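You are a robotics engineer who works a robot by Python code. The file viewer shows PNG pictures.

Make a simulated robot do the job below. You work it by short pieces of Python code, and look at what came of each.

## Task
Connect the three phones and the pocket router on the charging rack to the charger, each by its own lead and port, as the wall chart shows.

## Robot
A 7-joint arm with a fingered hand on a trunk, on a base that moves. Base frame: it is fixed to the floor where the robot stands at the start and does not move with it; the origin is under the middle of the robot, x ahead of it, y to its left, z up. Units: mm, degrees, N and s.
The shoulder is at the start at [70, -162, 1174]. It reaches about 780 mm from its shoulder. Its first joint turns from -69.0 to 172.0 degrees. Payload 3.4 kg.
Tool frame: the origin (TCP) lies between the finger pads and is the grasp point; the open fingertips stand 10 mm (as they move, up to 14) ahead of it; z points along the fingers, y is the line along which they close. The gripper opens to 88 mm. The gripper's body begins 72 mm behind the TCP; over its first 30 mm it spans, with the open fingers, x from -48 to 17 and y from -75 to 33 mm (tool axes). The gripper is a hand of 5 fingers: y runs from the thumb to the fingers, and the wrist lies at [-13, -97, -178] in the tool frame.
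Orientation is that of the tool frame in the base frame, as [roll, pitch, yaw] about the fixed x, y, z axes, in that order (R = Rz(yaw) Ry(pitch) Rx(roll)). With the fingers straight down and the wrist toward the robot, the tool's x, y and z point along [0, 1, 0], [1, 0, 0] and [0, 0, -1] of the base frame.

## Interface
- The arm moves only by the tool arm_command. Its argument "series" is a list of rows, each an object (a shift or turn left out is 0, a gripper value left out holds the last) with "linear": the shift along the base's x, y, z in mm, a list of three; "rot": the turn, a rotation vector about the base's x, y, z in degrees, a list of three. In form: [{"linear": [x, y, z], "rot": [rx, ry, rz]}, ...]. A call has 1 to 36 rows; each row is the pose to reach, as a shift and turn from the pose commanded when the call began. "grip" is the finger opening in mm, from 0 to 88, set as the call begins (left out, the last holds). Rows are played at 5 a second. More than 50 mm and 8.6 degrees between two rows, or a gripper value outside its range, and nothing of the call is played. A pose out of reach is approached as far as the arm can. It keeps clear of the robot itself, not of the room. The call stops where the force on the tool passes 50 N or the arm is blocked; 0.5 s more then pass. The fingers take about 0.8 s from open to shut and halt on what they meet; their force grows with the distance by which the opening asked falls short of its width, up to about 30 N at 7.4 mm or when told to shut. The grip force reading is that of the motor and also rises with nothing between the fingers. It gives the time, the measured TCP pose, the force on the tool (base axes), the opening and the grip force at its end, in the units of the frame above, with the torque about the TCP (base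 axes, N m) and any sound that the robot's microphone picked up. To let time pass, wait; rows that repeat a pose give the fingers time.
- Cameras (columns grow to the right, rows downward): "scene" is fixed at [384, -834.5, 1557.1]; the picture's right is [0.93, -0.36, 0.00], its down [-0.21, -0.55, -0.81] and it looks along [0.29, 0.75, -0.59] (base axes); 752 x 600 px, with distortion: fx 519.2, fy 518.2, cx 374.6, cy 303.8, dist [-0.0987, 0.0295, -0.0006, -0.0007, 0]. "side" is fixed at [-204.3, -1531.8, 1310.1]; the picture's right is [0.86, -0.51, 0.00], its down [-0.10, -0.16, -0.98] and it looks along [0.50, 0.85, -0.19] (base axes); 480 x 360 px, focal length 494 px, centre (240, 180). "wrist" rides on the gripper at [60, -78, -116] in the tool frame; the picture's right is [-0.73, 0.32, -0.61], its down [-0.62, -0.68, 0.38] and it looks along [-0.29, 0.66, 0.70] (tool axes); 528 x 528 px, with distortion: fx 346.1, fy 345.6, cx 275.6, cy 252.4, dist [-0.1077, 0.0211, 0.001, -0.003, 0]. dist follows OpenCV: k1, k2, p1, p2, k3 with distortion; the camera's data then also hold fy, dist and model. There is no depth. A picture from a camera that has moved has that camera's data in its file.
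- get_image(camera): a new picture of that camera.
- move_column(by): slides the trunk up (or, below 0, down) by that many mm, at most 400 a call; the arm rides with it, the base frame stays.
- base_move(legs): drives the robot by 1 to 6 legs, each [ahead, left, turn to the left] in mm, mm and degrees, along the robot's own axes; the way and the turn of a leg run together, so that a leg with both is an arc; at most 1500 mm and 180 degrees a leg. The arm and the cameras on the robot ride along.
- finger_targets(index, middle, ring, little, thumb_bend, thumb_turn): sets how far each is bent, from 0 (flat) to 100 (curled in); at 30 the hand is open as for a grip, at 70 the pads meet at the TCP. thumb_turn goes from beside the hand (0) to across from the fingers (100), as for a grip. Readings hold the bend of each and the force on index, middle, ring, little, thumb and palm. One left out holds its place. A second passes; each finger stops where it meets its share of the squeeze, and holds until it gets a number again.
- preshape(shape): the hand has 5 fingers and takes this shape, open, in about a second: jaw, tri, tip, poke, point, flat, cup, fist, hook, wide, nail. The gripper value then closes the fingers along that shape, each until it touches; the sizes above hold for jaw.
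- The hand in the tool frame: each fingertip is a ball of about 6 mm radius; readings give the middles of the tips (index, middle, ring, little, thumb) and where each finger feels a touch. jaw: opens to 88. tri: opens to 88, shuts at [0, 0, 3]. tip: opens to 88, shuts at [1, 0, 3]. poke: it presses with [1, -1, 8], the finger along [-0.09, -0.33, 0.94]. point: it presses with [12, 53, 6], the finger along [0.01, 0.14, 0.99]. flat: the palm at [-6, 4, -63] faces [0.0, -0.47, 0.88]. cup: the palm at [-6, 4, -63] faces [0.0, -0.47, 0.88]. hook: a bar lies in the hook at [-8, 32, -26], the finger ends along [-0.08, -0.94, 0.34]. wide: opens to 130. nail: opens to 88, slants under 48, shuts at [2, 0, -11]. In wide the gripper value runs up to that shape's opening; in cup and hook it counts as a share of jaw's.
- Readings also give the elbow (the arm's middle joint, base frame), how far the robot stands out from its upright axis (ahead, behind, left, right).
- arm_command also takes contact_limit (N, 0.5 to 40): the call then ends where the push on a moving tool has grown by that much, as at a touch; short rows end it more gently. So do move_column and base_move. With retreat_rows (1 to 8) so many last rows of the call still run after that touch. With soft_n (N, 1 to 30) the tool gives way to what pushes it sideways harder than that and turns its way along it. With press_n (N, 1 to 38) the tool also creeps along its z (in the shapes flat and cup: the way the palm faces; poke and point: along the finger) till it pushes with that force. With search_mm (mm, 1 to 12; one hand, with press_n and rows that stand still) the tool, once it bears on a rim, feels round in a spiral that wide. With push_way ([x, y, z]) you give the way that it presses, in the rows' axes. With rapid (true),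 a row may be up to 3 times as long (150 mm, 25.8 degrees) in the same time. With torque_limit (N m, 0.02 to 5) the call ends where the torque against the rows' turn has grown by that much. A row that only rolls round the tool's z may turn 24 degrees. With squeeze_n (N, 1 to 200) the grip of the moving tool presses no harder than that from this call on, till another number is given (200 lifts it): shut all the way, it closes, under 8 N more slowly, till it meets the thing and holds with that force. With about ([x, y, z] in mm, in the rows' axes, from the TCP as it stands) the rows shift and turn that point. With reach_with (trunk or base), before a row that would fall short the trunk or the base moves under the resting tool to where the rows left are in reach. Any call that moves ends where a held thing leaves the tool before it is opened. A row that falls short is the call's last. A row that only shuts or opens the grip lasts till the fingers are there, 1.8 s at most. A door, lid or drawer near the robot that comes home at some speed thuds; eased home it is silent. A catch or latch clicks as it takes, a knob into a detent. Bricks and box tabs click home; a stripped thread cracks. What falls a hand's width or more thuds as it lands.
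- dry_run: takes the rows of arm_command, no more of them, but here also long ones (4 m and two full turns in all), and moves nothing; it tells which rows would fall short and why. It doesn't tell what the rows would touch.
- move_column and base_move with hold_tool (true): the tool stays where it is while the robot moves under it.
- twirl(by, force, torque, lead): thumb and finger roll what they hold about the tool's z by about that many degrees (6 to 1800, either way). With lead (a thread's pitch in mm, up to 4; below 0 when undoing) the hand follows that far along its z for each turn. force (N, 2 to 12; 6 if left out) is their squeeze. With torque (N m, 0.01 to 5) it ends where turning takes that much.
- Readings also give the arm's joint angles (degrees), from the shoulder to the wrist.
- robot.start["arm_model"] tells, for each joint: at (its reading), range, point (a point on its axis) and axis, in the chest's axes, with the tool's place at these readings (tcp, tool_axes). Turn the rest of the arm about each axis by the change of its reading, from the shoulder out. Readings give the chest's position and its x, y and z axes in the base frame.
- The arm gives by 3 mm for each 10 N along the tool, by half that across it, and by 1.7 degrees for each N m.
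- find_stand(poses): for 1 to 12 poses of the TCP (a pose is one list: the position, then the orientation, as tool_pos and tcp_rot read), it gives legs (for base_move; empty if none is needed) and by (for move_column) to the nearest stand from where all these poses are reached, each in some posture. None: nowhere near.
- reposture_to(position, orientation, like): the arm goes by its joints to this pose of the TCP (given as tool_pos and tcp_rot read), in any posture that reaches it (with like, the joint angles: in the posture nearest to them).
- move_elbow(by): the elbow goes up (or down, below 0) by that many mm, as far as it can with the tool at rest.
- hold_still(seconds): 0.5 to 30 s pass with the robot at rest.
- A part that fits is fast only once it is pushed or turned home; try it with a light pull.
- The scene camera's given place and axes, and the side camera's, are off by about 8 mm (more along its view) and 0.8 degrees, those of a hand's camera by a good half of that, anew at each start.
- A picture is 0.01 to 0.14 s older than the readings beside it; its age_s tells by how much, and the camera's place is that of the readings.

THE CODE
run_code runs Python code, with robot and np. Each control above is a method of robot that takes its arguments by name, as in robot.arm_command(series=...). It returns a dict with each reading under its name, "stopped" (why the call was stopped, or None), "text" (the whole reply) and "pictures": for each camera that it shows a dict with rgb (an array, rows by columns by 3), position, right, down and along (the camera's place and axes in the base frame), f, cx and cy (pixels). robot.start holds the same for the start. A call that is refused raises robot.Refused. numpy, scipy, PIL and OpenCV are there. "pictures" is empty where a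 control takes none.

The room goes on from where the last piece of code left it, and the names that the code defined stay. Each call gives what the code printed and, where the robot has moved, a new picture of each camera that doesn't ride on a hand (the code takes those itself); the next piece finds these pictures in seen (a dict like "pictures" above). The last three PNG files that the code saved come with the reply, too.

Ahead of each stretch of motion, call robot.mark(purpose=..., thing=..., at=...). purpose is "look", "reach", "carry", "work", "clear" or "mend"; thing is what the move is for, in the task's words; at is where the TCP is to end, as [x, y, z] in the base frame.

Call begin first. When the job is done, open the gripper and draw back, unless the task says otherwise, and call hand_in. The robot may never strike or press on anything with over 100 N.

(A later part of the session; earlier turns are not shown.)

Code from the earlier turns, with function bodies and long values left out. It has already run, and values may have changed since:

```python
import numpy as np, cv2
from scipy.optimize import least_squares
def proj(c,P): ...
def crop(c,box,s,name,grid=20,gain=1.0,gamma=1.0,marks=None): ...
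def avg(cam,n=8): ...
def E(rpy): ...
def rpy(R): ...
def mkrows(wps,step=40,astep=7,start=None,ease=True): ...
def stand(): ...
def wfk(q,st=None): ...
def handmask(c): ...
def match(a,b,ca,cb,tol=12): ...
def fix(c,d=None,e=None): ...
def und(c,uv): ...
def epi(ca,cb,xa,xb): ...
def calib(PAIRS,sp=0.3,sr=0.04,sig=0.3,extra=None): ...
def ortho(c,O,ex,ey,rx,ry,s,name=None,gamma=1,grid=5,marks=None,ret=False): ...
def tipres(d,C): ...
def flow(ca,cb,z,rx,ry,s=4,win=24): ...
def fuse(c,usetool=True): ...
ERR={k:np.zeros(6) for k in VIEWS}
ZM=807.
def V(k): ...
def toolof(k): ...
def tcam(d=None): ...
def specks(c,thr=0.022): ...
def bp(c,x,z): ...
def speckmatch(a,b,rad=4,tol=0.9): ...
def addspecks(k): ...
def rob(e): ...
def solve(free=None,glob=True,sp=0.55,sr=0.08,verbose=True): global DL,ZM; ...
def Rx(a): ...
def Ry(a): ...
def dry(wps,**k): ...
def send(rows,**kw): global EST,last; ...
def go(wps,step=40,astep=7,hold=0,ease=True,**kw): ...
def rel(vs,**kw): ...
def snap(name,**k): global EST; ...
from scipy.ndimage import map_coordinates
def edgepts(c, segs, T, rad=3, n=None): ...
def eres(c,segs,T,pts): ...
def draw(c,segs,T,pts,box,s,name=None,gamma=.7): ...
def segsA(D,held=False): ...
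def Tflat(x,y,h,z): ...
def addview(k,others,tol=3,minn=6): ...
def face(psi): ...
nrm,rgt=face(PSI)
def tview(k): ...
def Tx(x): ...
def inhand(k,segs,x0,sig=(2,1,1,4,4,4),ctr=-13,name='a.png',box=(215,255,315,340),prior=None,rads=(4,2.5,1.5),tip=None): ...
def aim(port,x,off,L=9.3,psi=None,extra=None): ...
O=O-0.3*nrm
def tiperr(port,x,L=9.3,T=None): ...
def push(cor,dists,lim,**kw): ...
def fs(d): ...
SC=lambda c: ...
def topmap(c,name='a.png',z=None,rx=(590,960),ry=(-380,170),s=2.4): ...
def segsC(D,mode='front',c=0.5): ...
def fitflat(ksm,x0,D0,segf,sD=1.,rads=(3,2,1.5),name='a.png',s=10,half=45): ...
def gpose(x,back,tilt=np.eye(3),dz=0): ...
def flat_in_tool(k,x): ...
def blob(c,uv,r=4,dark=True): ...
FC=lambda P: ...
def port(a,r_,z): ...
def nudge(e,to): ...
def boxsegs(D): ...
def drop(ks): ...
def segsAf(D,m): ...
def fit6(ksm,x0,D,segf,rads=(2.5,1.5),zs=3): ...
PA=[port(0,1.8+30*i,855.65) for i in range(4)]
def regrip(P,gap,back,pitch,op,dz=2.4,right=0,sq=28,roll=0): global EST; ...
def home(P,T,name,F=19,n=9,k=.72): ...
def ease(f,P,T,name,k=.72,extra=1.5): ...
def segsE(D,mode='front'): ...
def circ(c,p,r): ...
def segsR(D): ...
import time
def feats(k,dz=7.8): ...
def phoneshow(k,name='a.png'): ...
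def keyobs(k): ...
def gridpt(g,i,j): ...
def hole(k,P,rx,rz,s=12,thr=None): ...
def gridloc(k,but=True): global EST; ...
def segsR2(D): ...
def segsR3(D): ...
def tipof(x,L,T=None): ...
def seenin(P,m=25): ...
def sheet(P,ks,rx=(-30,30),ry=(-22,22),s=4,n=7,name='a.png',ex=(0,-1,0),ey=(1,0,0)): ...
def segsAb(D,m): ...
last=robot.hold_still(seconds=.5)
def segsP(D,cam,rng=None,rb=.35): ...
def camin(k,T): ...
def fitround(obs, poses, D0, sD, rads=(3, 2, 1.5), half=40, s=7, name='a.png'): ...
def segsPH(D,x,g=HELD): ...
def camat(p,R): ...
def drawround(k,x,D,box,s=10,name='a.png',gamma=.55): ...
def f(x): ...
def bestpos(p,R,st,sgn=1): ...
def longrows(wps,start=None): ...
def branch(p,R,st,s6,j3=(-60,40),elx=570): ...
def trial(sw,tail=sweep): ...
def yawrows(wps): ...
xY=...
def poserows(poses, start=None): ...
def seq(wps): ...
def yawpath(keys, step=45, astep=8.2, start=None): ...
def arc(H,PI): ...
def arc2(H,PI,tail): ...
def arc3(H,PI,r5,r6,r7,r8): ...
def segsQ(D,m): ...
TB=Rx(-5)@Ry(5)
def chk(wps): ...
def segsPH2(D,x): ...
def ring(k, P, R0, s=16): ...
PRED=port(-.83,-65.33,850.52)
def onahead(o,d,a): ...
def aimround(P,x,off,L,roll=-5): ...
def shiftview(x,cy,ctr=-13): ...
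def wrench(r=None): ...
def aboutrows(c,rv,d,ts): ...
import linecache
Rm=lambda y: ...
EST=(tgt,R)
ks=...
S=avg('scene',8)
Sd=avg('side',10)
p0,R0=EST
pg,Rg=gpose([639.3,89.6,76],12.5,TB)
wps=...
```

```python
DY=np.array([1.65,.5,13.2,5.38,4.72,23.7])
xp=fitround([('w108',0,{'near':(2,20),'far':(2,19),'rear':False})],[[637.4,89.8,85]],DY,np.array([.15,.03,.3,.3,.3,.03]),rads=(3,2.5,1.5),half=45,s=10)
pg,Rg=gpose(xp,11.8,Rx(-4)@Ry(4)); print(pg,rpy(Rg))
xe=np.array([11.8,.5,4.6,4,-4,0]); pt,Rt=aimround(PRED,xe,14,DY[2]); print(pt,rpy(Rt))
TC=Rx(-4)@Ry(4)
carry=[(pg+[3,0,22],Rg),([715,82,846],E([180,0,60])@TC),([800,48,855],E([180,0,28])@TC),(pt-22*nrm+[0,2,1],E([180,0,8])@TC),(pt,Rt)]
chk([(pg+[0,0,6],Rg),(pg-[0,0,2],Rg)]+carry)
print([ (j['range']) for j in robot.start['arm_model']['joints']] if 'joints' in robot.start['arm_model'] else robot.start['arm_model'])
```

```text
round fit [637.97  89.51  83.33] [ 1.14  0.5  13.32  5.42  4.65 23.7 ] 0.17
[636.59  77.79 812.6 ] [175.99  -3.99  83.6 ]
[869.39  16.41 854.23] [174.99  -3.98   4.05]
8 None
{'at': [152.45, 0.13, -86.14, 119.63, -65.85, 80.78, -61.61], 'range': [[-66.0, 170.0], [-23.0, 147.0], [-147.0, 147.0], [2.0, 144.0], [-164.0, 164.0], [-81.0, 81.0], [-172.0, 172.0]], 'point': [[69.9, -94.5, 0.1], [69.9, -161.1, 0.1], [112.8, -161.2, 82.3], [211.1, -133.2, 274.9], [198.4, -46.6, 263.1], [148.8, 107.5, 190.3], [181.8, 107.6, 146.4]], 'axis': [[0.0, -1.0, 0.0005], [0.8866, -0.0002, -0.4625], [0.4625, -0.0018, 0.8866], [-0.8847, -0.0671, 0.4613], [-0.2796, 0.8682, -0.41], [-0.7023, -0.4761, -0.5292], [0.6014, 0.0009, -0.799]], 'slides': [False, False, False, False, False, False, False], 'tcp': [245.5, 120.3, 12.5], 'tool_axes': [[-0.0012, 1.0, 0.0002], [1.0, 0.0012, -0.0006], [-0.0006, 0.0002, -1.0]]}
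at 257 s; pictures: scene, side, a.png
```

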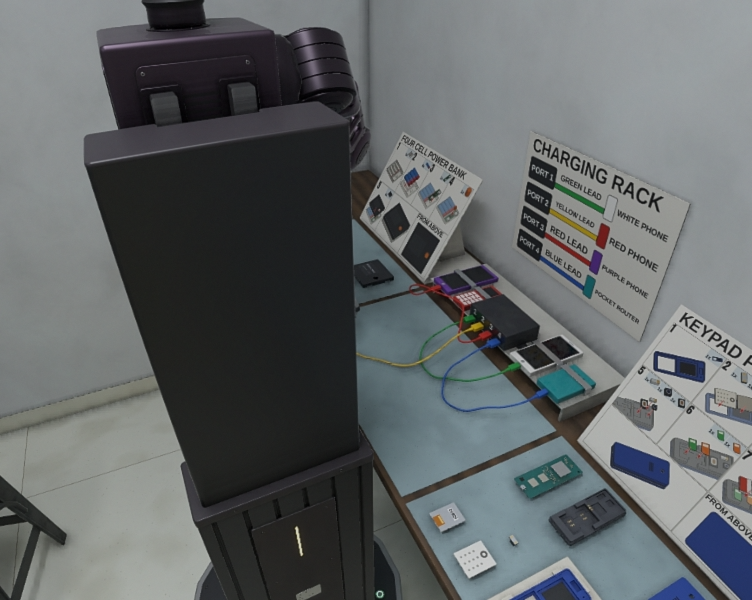

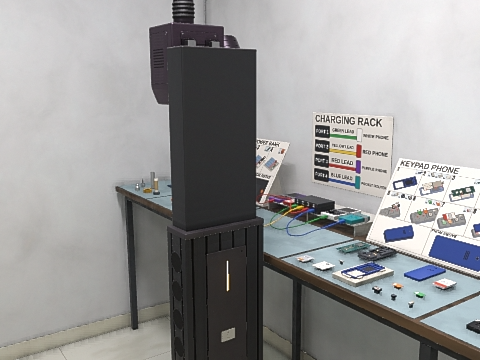

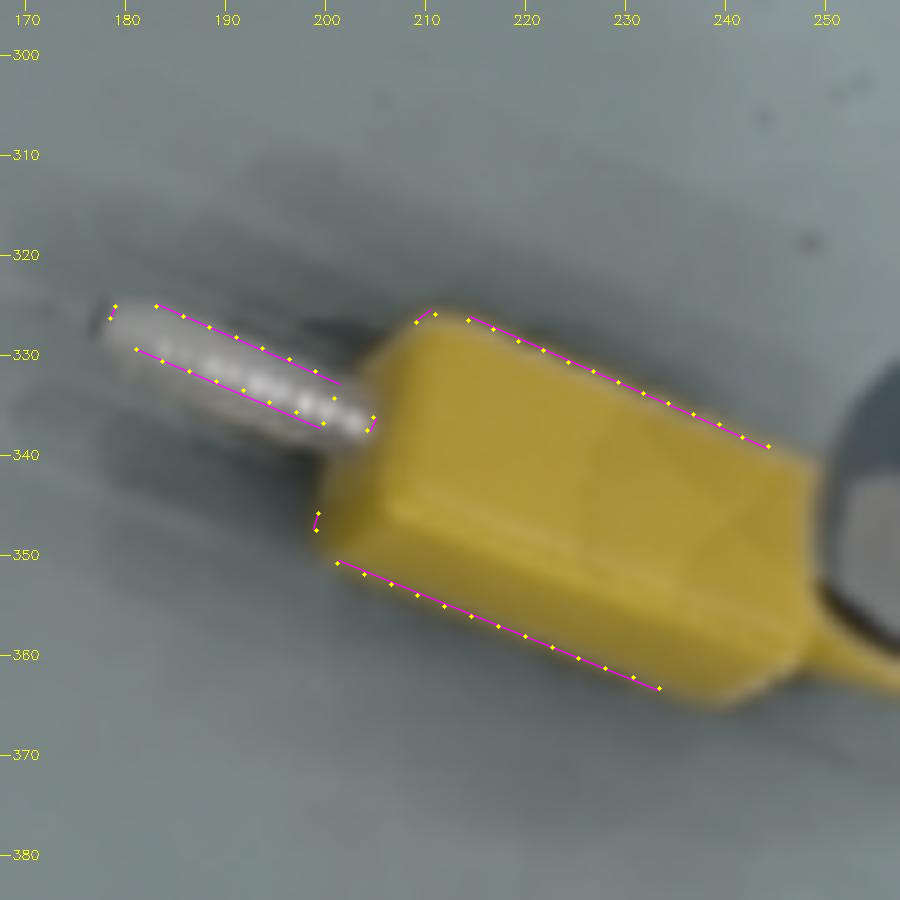

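```python
DY=np.array([1.75,.5,13.3,5.4,4.68,23.7])
pg,Rg=gpose([637.8,89.5,84],11.8,TC)
go([(pg+[0,0,15],Rg),(pg+[0,0,5],Rg)],step=10,astep=4,hold=1)
time.sleep(.3); snap('w109',n=6)
xp=fitround([('w109',0,{'near':(2,10),'far':(2,21),'rear':False,'pin':False})],[[637.8,89.5,84]],DY,np.array([.03,.03,.03,.15,.15,.03]),rads=(3,2.5,1.5),half=45,s=10)
print(flat_in_tool('w109',xp),last['fingertips']); pg,Rg=gpose(xp,11.8,TC); print(pg,rpy(Rg),'now',EST[0],rpy(EST[1]))
```

```text
stopped: None | time: 258.8 | tool_pos: [633.8, 77.2, 815.8] | tcp_rot: [175.6, -4.2, 84.3] | ft_force: [1.0, 0.3, 0.2] | torque: [0.01, 0.02, 0.01] | gripper_width: 23.1 | finger_force: 0.1 | joint angles: [52.2, 23.8, -138.3, 82.9, -129.1, 75.1, 18.9]
speck links {'w2': 8, 'w3': 22, 'w5': 13, 'w6': 7, 'w32': 12, 'w33': 27, 'w34': 24, 'w52': 11, 'w53': 13, 'w54': 14, 'w55': 11, 'w56': 11, 'w57': 11, 'w58': 10, 'w59': 12, 'w60': 7, 'w61': 9, 'w62': 13, 'w63': 15, 'w64': 13, 'w76': 68, 'w77': 65, 'w78': 67, 'w80': 56, 'w81': 56, 'w82': 58, 'w83': 54, 'w108': 77}
w109 [0.65 0.38 0.8  0.01 0.02 0.03] +- [0.02 0.04 0.05] tool [634.37  77.68 816.78] [175.67  -4.19  84.38]
round fit [637.56  89.62  84.74] [ 1.75  0.5  13.3   5.49  4.73 23.7 ] 0.04
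[11.51  1.26  9.93  4.36 -4.15 -0.68] [[7.0, 17.1, 2.5], [-7.7, 15.9, 3.6], [-21.1, -6.0, -46.3], [-30.4, -7.0, -52.8], [0.2, -17.8, 2.1]]
[636.48  77.87 812.6 ] [175.99  -3.99  85.02] now [634.37  77.68 816.78] [175.67  -4.19  84.38]
at 259 s; pictures: scene, side, a.png
```

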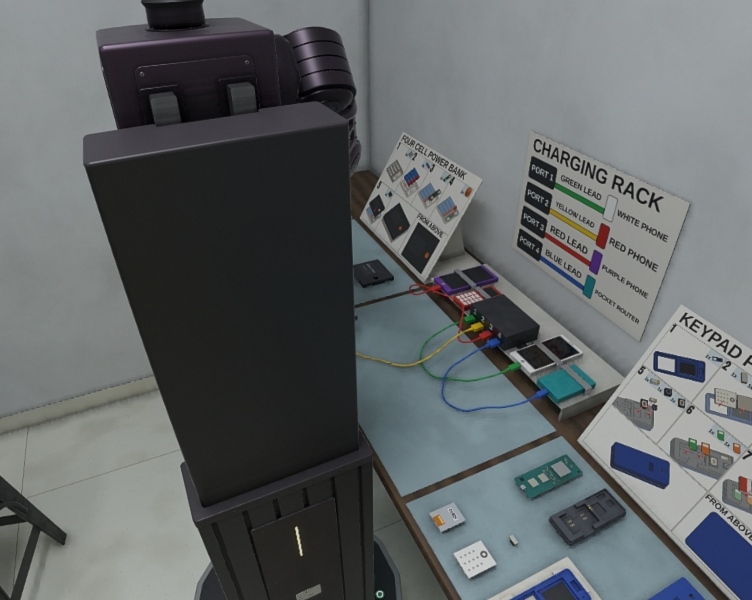

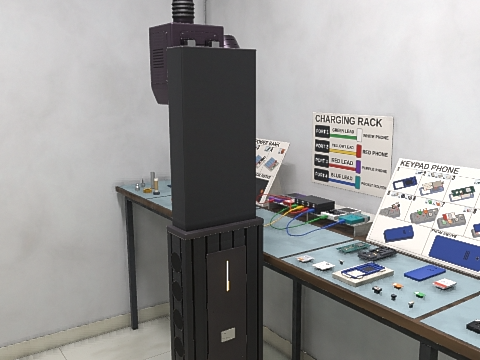

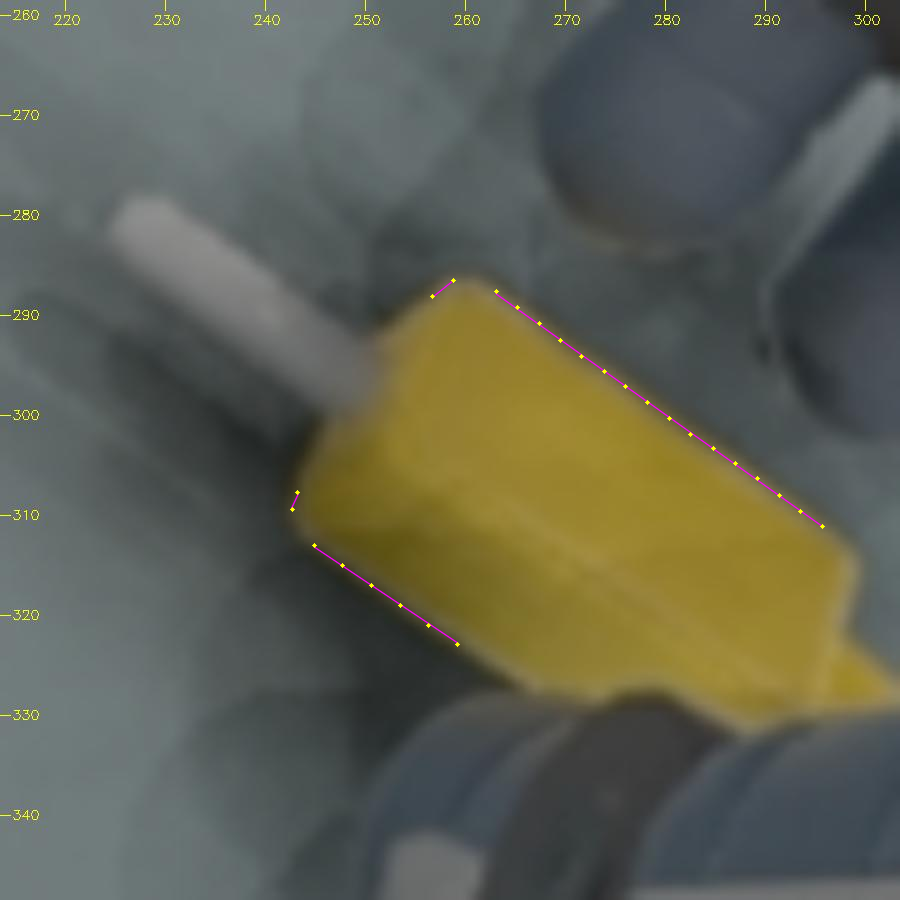

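```python
xq=fitround([('w109',0,{'near':(2,10),'far':(2,21),'rear':False,'pin':True})],[xp[:3]],xp[3:],np.array([.2,.03,.4,.15,.15,.03]),rads=(2,1.5),half=45,s=10,name='b.png')
DY=xq[3:].copy()
d=pg-EST[0]; d[:2]*=.95
send([{'linear':[float(d[0]),float(d[1]),float(d[2]*t)],'rot':[0,0,.5]} for t in (.5,1)])
send([{'linear':[0,0,0]}]*4,grip=0,squeeze_n=20,press_n=4)
print(last['fingertips'],last['finger forces'],last.get('touch'))
time.sleep(.3); snap('w110',n=6)
pri=flat_in_tool('w110',xq); print(pri)
HY={'near':(1.5,5),'far':(10.5,14),'rear':False}
xh=inhand('w110',segsPH(DY,pri,HY),pri,tip=DY[2],rads=(3,2,1.5),sig=(2,2,.5,4,4,4))
```

```text
round fit [637.7   89.58  83.99] [ 1.58  0.5  13.35  5.54  4.72 23.7 ] 0.08
stopped: None | time: 259.4 | tool_pos: [636.1, 76.4, 812.8] | tcp_rot: [175.8, -4.2, 84.9] | ft_force: [1.5, 0.5, 3.6] | torque: [0.03, 0.03, -0.01] | gripper_width: 23.3 | finger_force: 0.0 | joint angles: [51.7, 23.7, -138.5, 82.1, -129.6, 74.5, 18.6]
    touch : [None, None, None, None, [1.3, -20.6, 10.0]]
stopped: None | time: 261.4 | tool_pos: [636.6, 77.9, 811.8] | tcp_rot: [175.7, -4.2, 84.9] | ft_force: [1.0, 1.0, 4.2] | torque: [-0.02, 0.0, 0.05] | gripper_width: 7.1 | finger_force: 20.0 | joint angles: [51.6, 23.6, -138.5, 81.7, -129.6, 74.4, 18.4]
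    mean force : [0.12, 0.12, 2.9]
    touch : [[6.0, 5.2, 3.5], [-8.1, 5.3, 2.4], None, None, [0.0, -7.6, 2.5]]
[[6.1, 9.1, 3.3], [-7.9, 8.1, 3.0], [-19.1, -6.2, -52.3], [-30.0, -7.3, -57.1], [-0.3, -9.5, 1.7]] [9.7, 9.5, 0.0, 0.0, 21.0, 0.0] [[6.0, 5.2, 3.5], [-8.1, 5.3, 2.4], None, None, [0.0, -7.6, 2.5]]
speck links {'w2': 9, 'w3': 25, 'w5': 16, 'w6': 8, 'w32': 16, 'w33': 33, 'w34': 29, 'w52': 11, 'w53': 14, 'w54': 15, 'w55': 12, 'w56': 12, 'w57': 12, 'w58': 10, 'w59': 13, 'w60': 10, 'w61': 11, 'w62': 16, 'w63': 15, 'w64': 14, 'w65': 10, 'w76': 83, 'w77': 83, 'w78': 84, 'w80': 67, 'w81': 72, 'w82': 67, 'w83': 61, 'w108': 94, 'w109': 128}
w110 [ 0.12 -0.    0.55  0.01  0.03 -0.06] +- [0.02 0.03 0.03] tool [636.05  77.81 812.55] [175.7   -4.2   84.88]
[11.5   0.17  5.62  4.24 -4.25  0.58]
w110 in hand [11.62 -0.25  5.1   5.94 -2.94 -0.41] +- [0.23 0.38 0.55 2.63 1.68 1.17] res 0.08 centre [-1.36 -0.16  4.43] tip [24.95 -0.35  5.78]
at 261 s; pictures: scene, side, b.png, a.png
```

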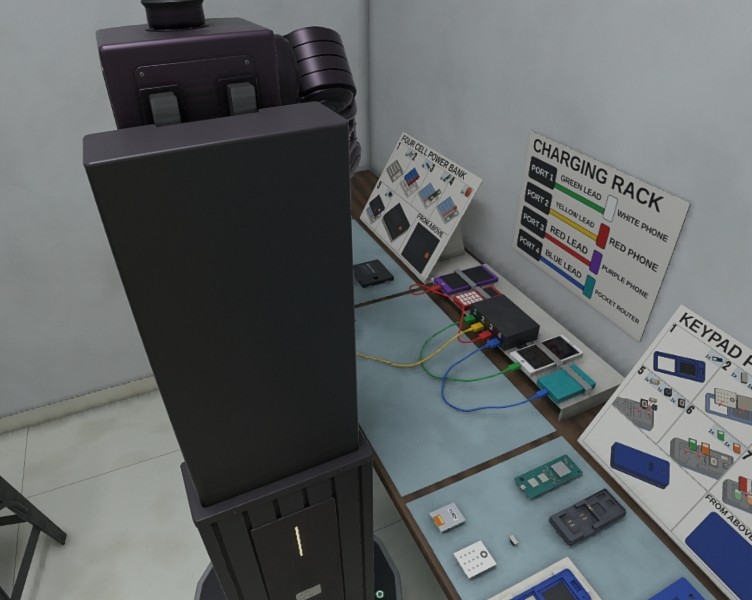

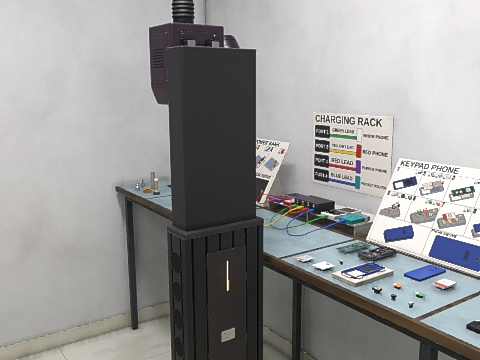

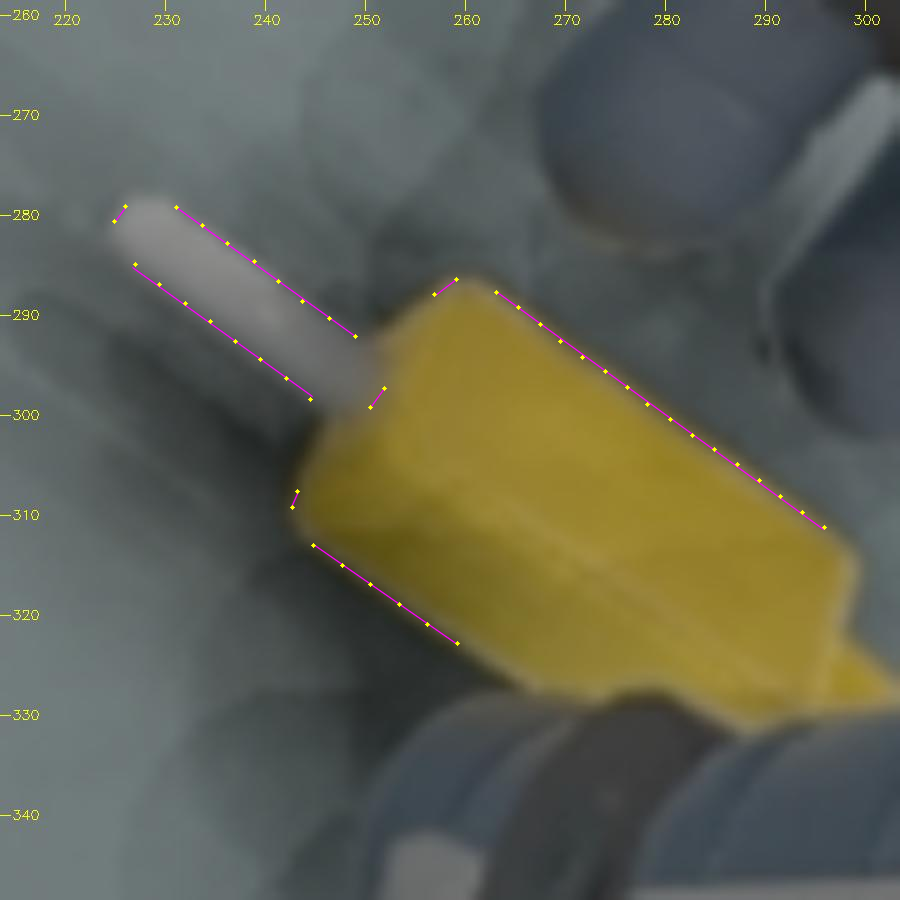

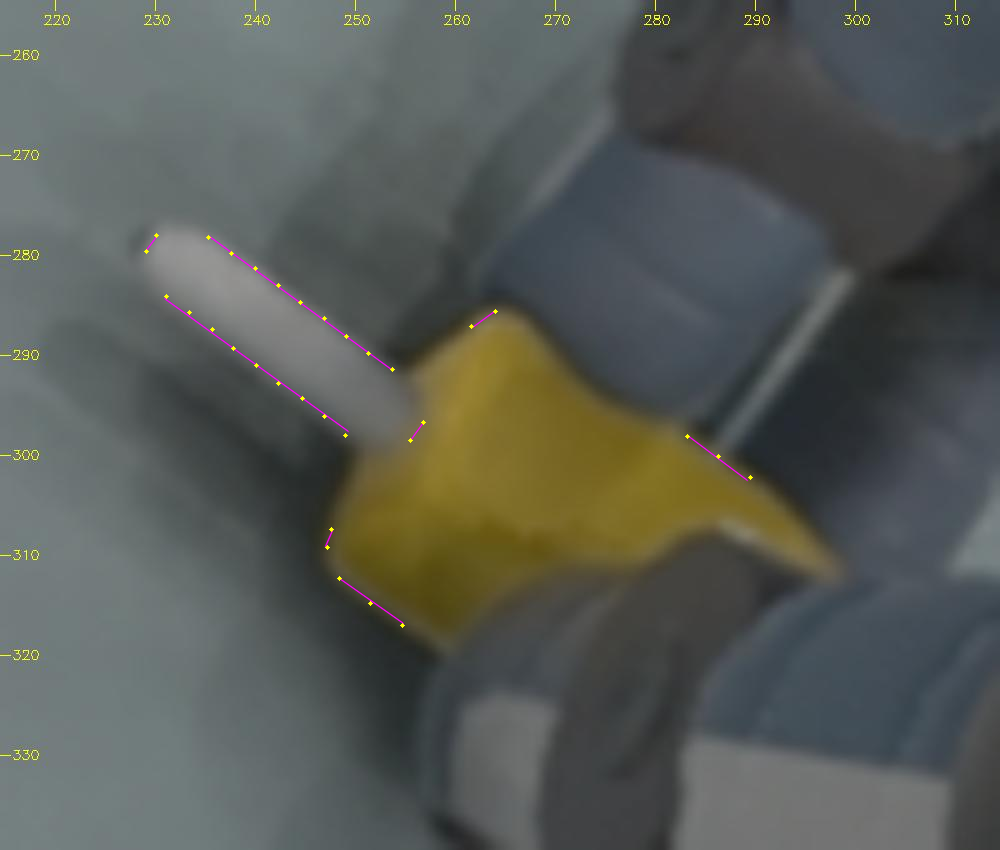

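```python
S=SC(avg('scene',8)); Wv=V('w110')
def redness(c):
    a=c['rgb'].astype(float); return np.clip((a[...,0]-(a[...,1]+a[...,2])/2)/(a.sum(2)/3+20),0,1)
rS,rW,rW2=redness(S),redness(Wv),redness(V('w108'))
for r_ in (-140,-120,-100,-80,-65,-50,-35,-20,0,15,30):
    A,Z=np.meshgrid(np.arange(-110,-8,1.),np.arange(845,915,1.)); P=O+A[...,None]*nrm+r_*rgt; P[...,2]=Z
    sc_=np.ones(A.shape)
    for c,r in ((S,rS),(Wv,rW),(V('w108'),rW2)):
        u=proj(c,P.reshape(-1,3)); sc_*=map_coordinates(r,[u[:,1],u[:,0]],order=1).reshape(A.shape)
    sc_[(Z<866)&(A>-25)]=0
    i=np.unravel_index(sc_.argmax(),A.shape); print(r_,A[i],Z[i],round(sc_[i],3))
crop(Wv,(230,0,450,160),5,'a.png',gamma=.7); crop(S,(390,260,530,370),7,'b.png',gamma=.7)
```

```text
-140 -25.0 849.0 0.823
-120 -66.0 886.0 0.653
-100 -55.0 886.0 0.972
-80 -38.0 883.0 0.75
-65 -39.0 883.0 0.842
-50 -21.0 880.0 0.954
-35 -21.0 880.0 0.953
-20 -20.0 879.0 0.965
0 -34.0 870.0 0.741
15 -43.0 859.0 0.708
30 -53.0 866.0 0.66
at 261 s; pictures: a.png, b.png
```

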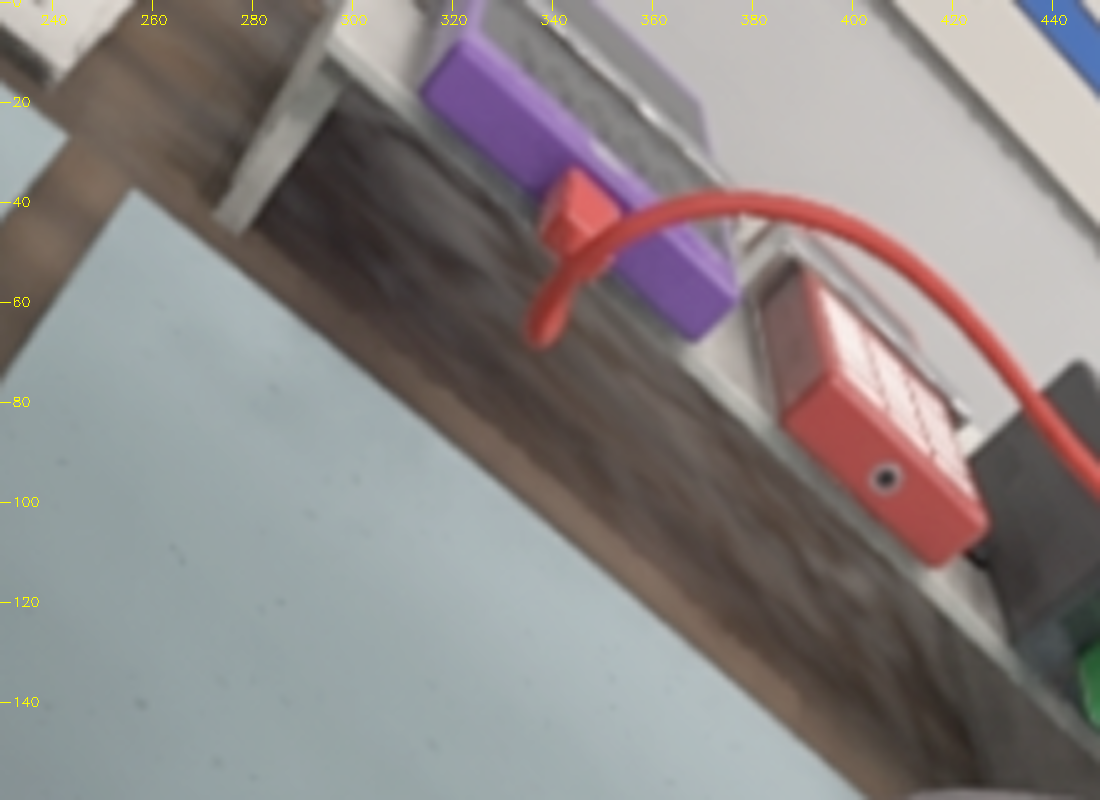

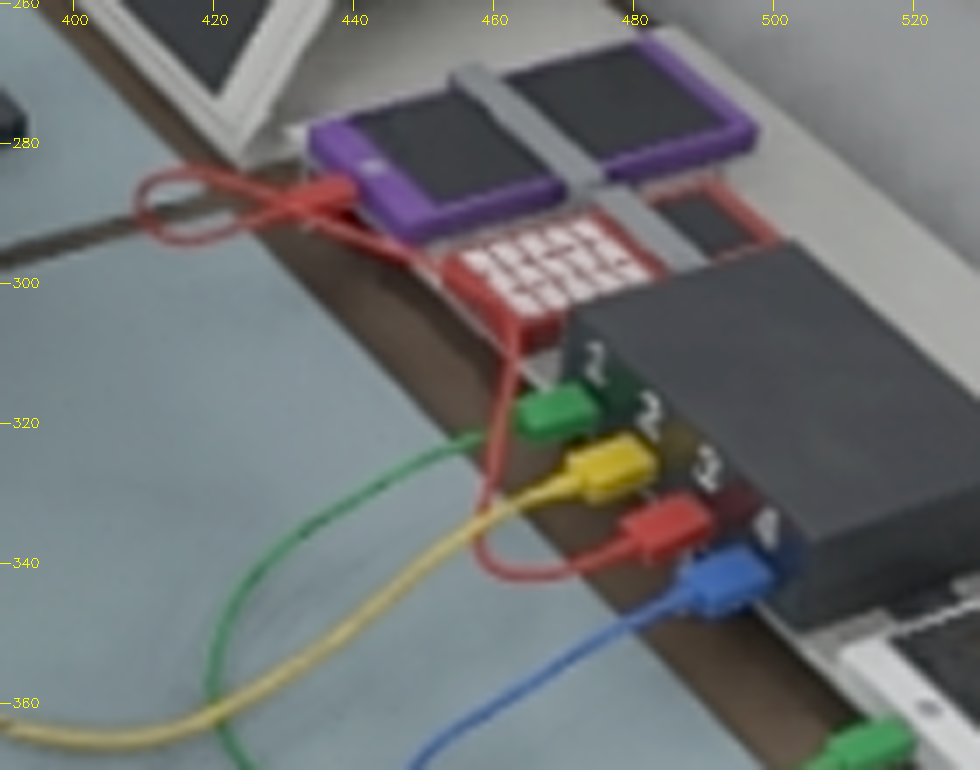

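```python
xh=shiftview(xh,0.05); print(xh)
pt,Rt=aimround(PRED,xh,13,DY[2],roll=-4); print(pt,rpy(Rt))
p0,R0=EST
wps=[(p0+[3,0,18],R0),([712,80,843],E([180,0,60])@TC),([792,46,854],E([180,0,27])@TC),(pt-24*nrm+[0,2,1],E([180,0,7])@TC),(pt+[0,0,.5],Rt)]
if 'every row is in reach' in dry(wps,step=30,astep=6)['text']:
    robot.mark(purpose='carry',thing='yellow lead, pin plug to the red phone',at=[float(v) for v in pt+13*nrm])
    go(wps,step=30,astep=6,hold=1)
    print(last['fingertips'],last['finger forces'],last.get('touch'))
    time.sleep(.3); snap('w111',n=8)
    x=inhand('w111',segsPH(DY,xh,HY),xh,tip=DY[2],rads=(3,2,1.5),sig=(2,.5,2,4,4,4)); tiperr(PRED,x,DY[2])
    crop(V('w111'),(0,0,528,528),2,'b.png',gamma=.7)
```

```text
[11.49 -0.04  5.43  5.94 -2.94 -0.41]
[870.61  16.04 855.34] [176.01  -2.96   3.5 ]
16 rows: every row is in reach
stopped: None | time: 265.0 | tool_pos: [873.5, 13.3, 853.9] | tcp_rot: [176.1, -2.7, 3.6] | ft_force: [-0.2, -0.2, -1.2] | torque: [-0.02, 0.01, 0.02] | gripper_width: 5.8 | finger_force: 20.0 | joint angles: [42.9, 56.7, -115.2, 52.7, -74.7, 64.1, -3.6]
    touch : [[6.0, 5.0, 3.3], [-4.5, 5.0, 3.0], None, None, [0.8, -5.5, 1.4]]
[[6.1, 9.1, 3.3], [-4.4, 7.8, 2.7], [-21.3, -3.8, -55.2], [-30.9, -4.9, -59.1], [-0.3, -9.5, 1.7]] [8.9, 10.8, 0.0, 0.0, 19.0, 0.0] [[6.0, 5.0, 3.3], [-4.5, 5.0, 3.0], None, None, [0.8, -5.5, 1.4]]
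speck links {'w2': 8, 'w3': 9, 'w5': 6, 'w8': 19, 'w9': 7, 'w10': 6, 'w32': 29, 'w33': 10, 'w34': 9, 'w65': 13, 'w76': 12, 'w77': 11, 'w78': 14, 'w80': 9, 'w81': 13, 'w82': 9, 'w83': 7, 'w108': 6, 'w109': 8, 'w110': 8}
w111 [-0.6   0.82  0.06 -0.    0.09  0.06] +- [0.05 0.09 0.12] tool [872.05  15.39 854.23] [176.05  -2.62   3.66]
w111 in hand [12.98 -1.05  4.54  4.86 -4.05 -3.32] +- [0.3  0.49 0.73 2.69 1.98 1.37] res 0.21 centre [ 0.03 -0.3   3.62] tip [26.27 -1.82  5.48]
tip: ahead -10.21 right -1.05 up -0.68 plug rpy vs port [ 0.77 -1.66 -2.98]
at 265 s; pictures: scene, side, a.png, b.png
```

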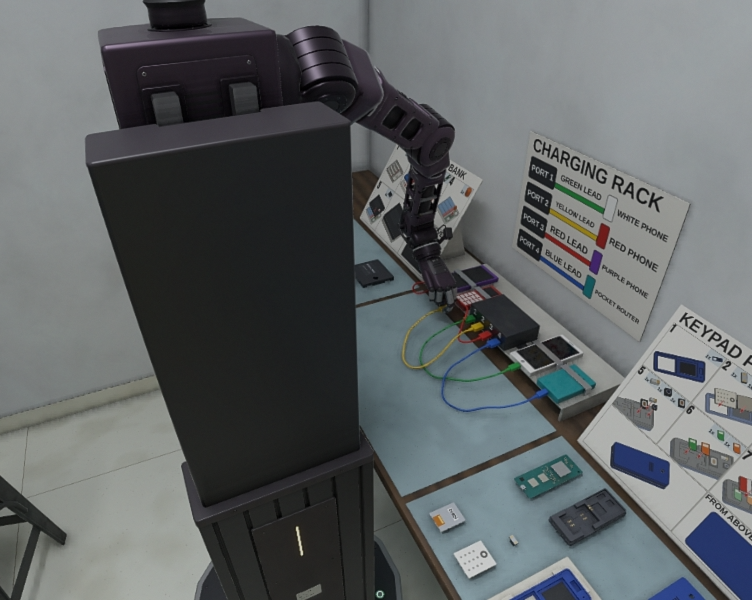

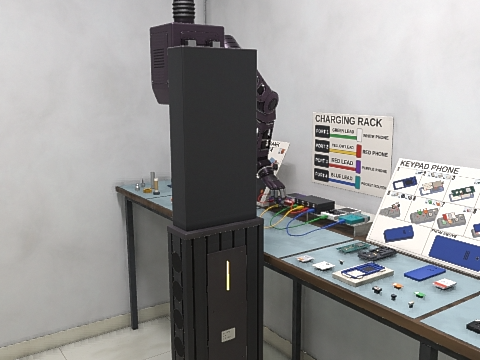

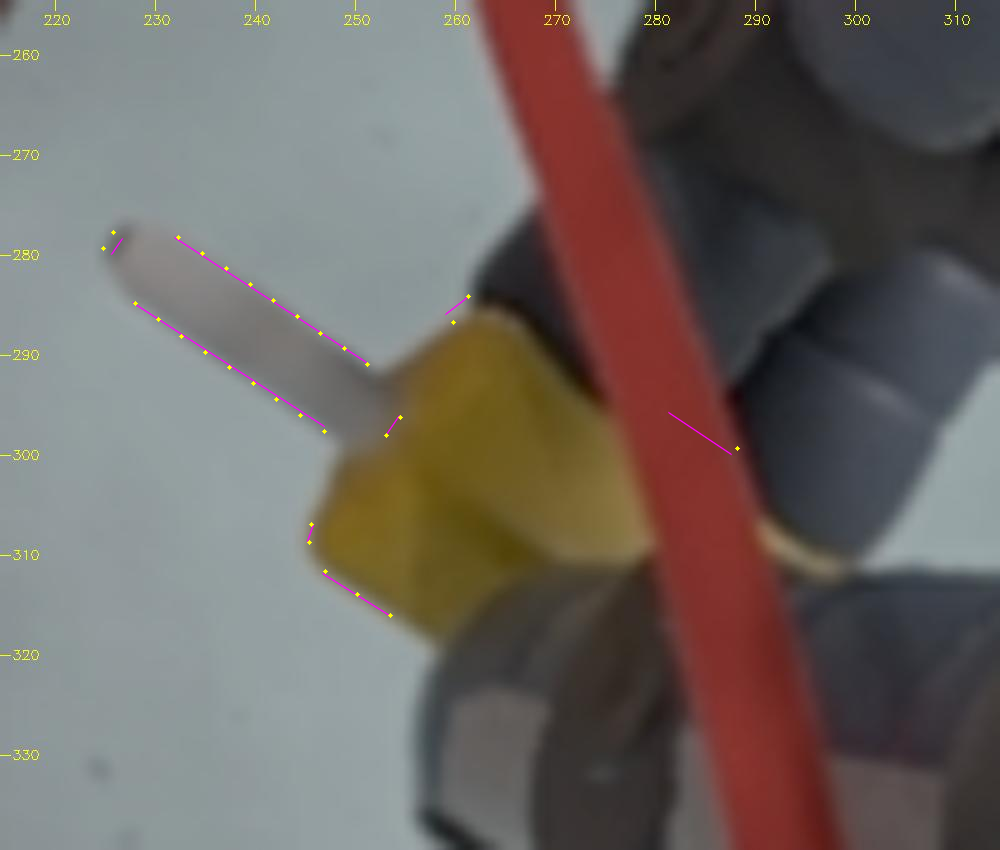

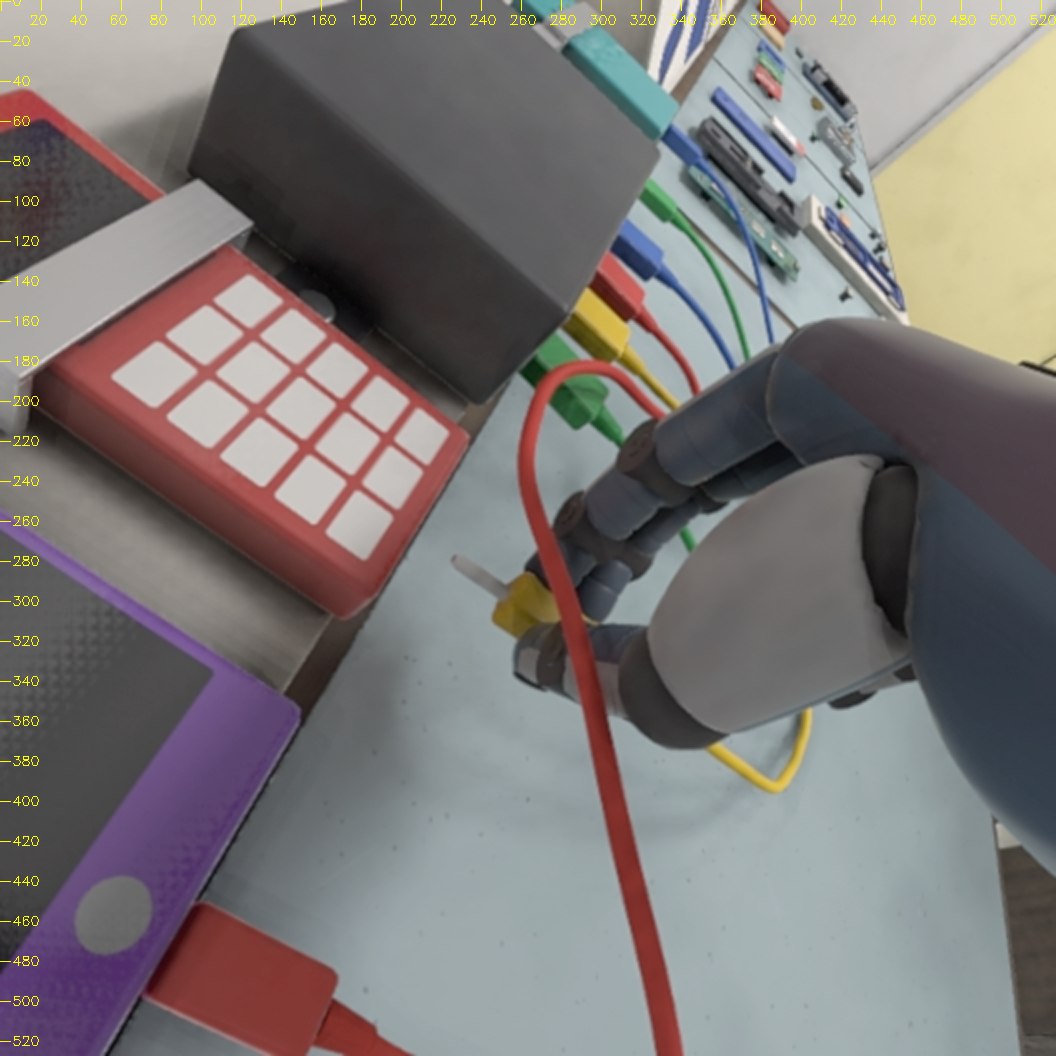

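```python
def segsY(x,far=None):
    r,ch,L,W,T,LB=DY; rb=.35
    s=segsPH(DY,x,{'near':(1.5,5),'far':far,'rear':False,'corner':False})
    s=[q for i,q in enumerate(s) if i!=2]
    s+=[((-rb,W-rb,-T+2.2),(-rb,W-rb,-T+4.6)),((-rb,-W+1.3,T-rb),(-rb,-W+2.6,T-rb))]
    return s
def fitY(k,x0,y3=.05,sy=.25,yaw0=0,syaw=1.5,segs=None,name='a.png',roll0=5.5,rads=(2.5,2,1.5),sx=2):
    c=tview(k); x=np.array(x0,float); x00=x.copy()
    for rad in rads:
        sg=segs(x) if segs else segsY(x); P=edgepts(c,sg,Tx(x),rad)
        def f(x):
            T=Tx(x); y=(T[0]+T[1]@[3-x[0],0,0])[1]
            return np.r_[rob(eres(c,sg,T,P)/.25),(y-y3)/sy,(x[5]-yaw0)/syaw,(x[3]-roll0)/4,(x[4]-x00[4])/5,(x[0]-x00[0])/sx,(x[2]-x00[2])/2]
        r=least_squares(f,x); x=r.x
    J=r.jac; C=np.linalg.inv(J.T@J); tf=lambda x:Tx(x)[0]+Tx(x)[1]@[DY[2],0,0]; G=np.array([(tf(x+1e-4*e)-tf(x))/1e-4 for e in np.eye(6)]).T
    print(k,x,'tip',tf(x),'+-',np.sqrt(np.diag(G@C@G.T)),'res',round(np.median(abs(r.fun[:-6]))*.25,2),'priors',r.fun[-6:])
    if name: draw(c,sg,Tx(x),P,(215,255,315,340),10,name)
    return x
x0=fitY('w110',xh,name='b.png',segs=lambda x:segsY(x,(10.5,14)))
x1=fitY('w111',x)
tiperr(PRED,x1,DY[2]); E0=ERR['w111'].copy(); EST0=EST
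gridloc('w111'); tiperr(PRED,x1,DY[2])
ortho(V('w111'),PRED+[0,0,7],rgt,nrm,(-35,35),(-35,25),12,'c.png',gamma=.7);
```

```text
w110 [11.57 -0.12  5.31  7.59 -2.74 -0.39] tip [24.9  -0.21  5.95] +- [0.15 0.33 0.48] res 0.09 priors [-0.47 -0.26  0.52  0.04  0.04 -0.06]
w111 [12.27 -0.22  5.88 -0.11 -5.99 -1.06] tip [25.55 -0.47  7.27] +- [0.17 0.37 0.53] res 0.2 priors [-0.41 -0.71 -1.4  -0.39 -0.35  0.67]
tip: ahead -10.85 right 0.42 up -2.40 plug rpy vs port [-4.11 -3.43 -0.6 ]
w111 grid 15 [-1.02  0.88  0.61  0.07  0.03  0.22] tool [-37.58 -65.04 854.61] [176.11  -2.68   3.81]
tip: ahead -10.89 right 0.27 up -1.99 plug rpy vs port [-4.04 -3.36 -0.76]
at 265 s; pictures: b.png, a.png, c.png
```

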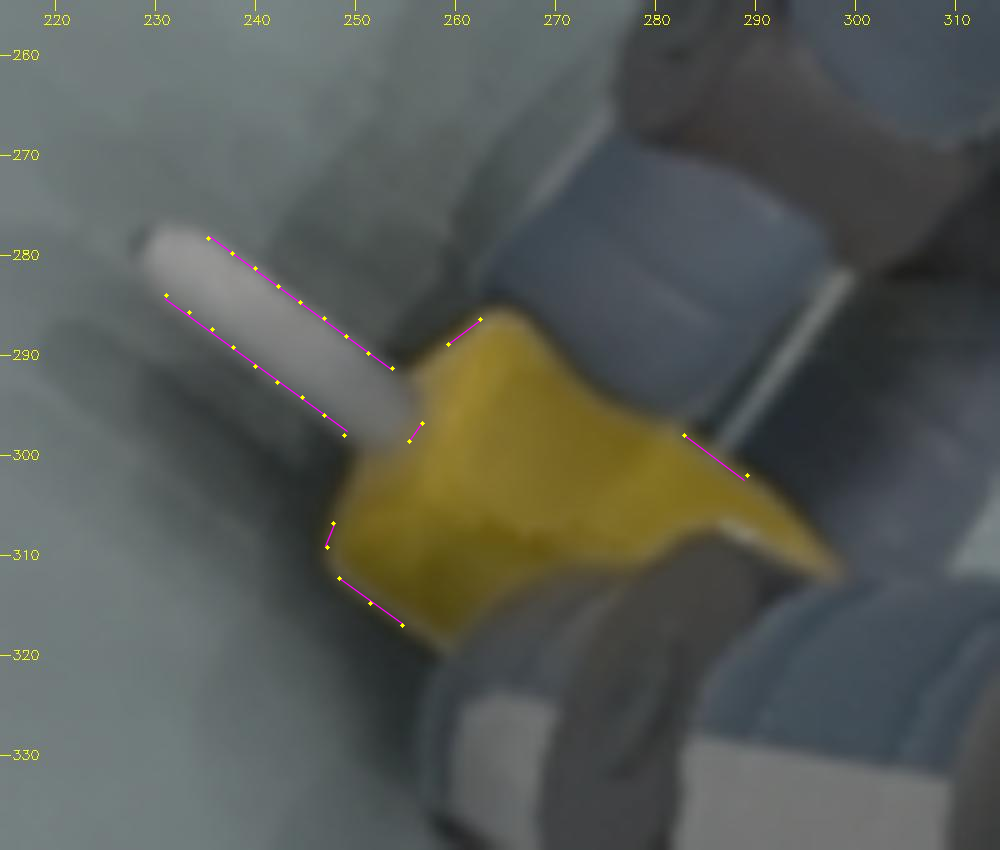

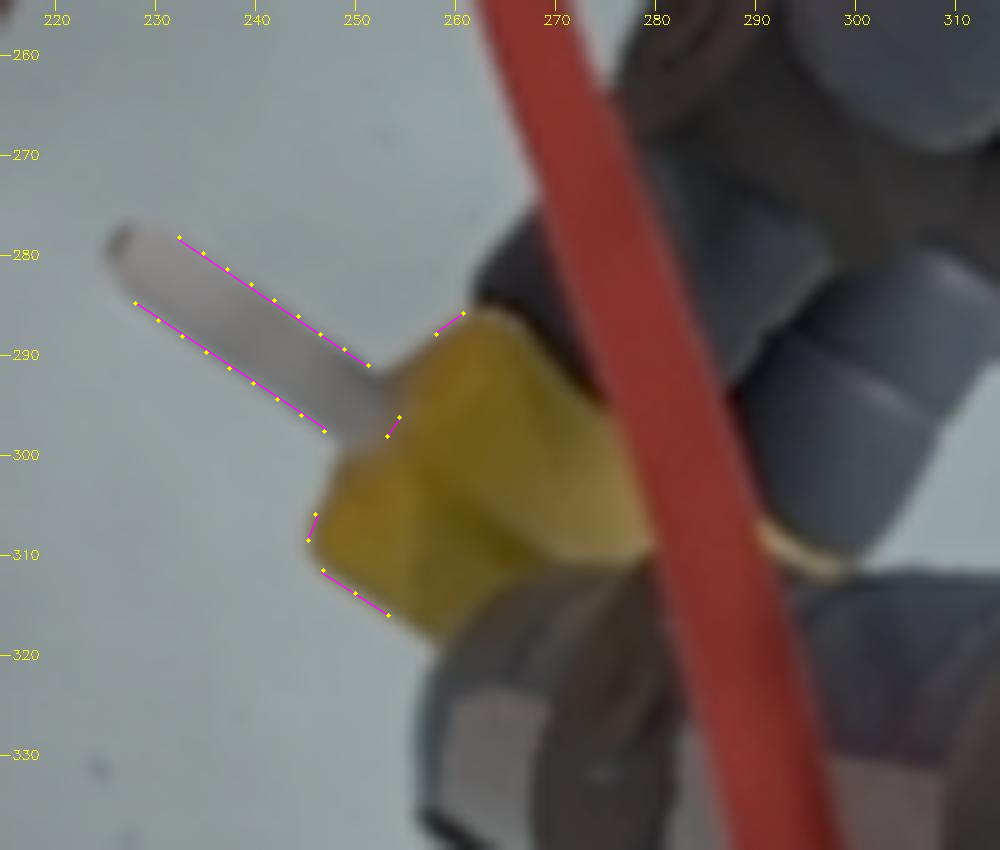

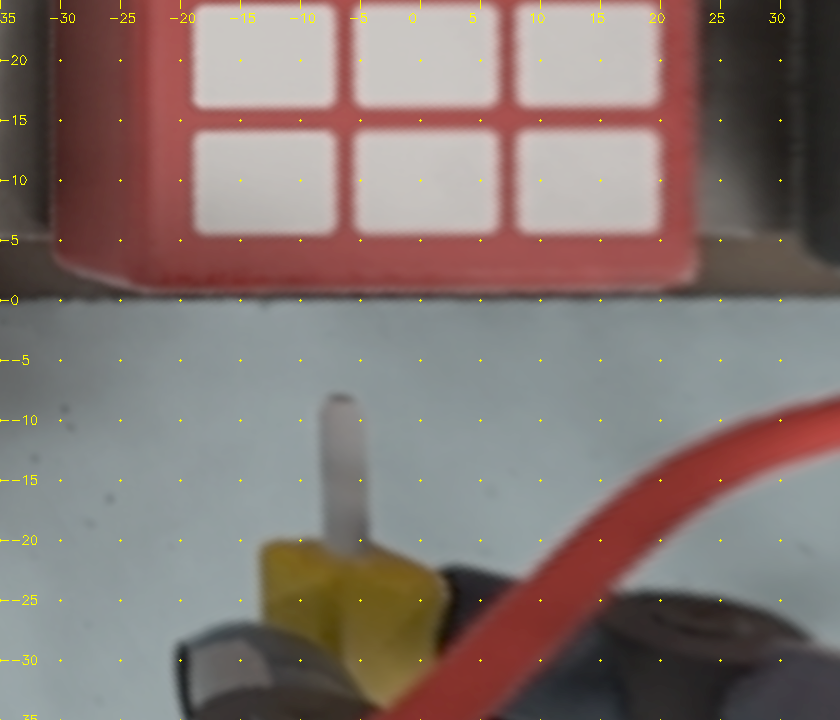

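```python
S2=SC(avg('scene',24)); tp=tipof(x1,DY[2]); bs=tipof(x1,0)
print(proj(S2,tp),proj(S2,bs),proj(S2,PRED))
crop(S2,(435,285,475,315),28,'a.png',grid=5,gamma=.6)
crop(S2,(435,285,475,315),28,'b.png',grid=5,gamma=.6,marks=[proj(S2,tp),proj(S2,bs),proj(S2,PRED)])
crop(robot.start['pictures']['scene'],(435,285,475,315),28,'c.png',grid=5,gamma=.6,marks=[proj(S2,PRED)])
```

```text
[453.17 305.27] [448.28 306.48] [457.2  303.34]
at 265 s; pictures: a.png, b.png, c.png
```

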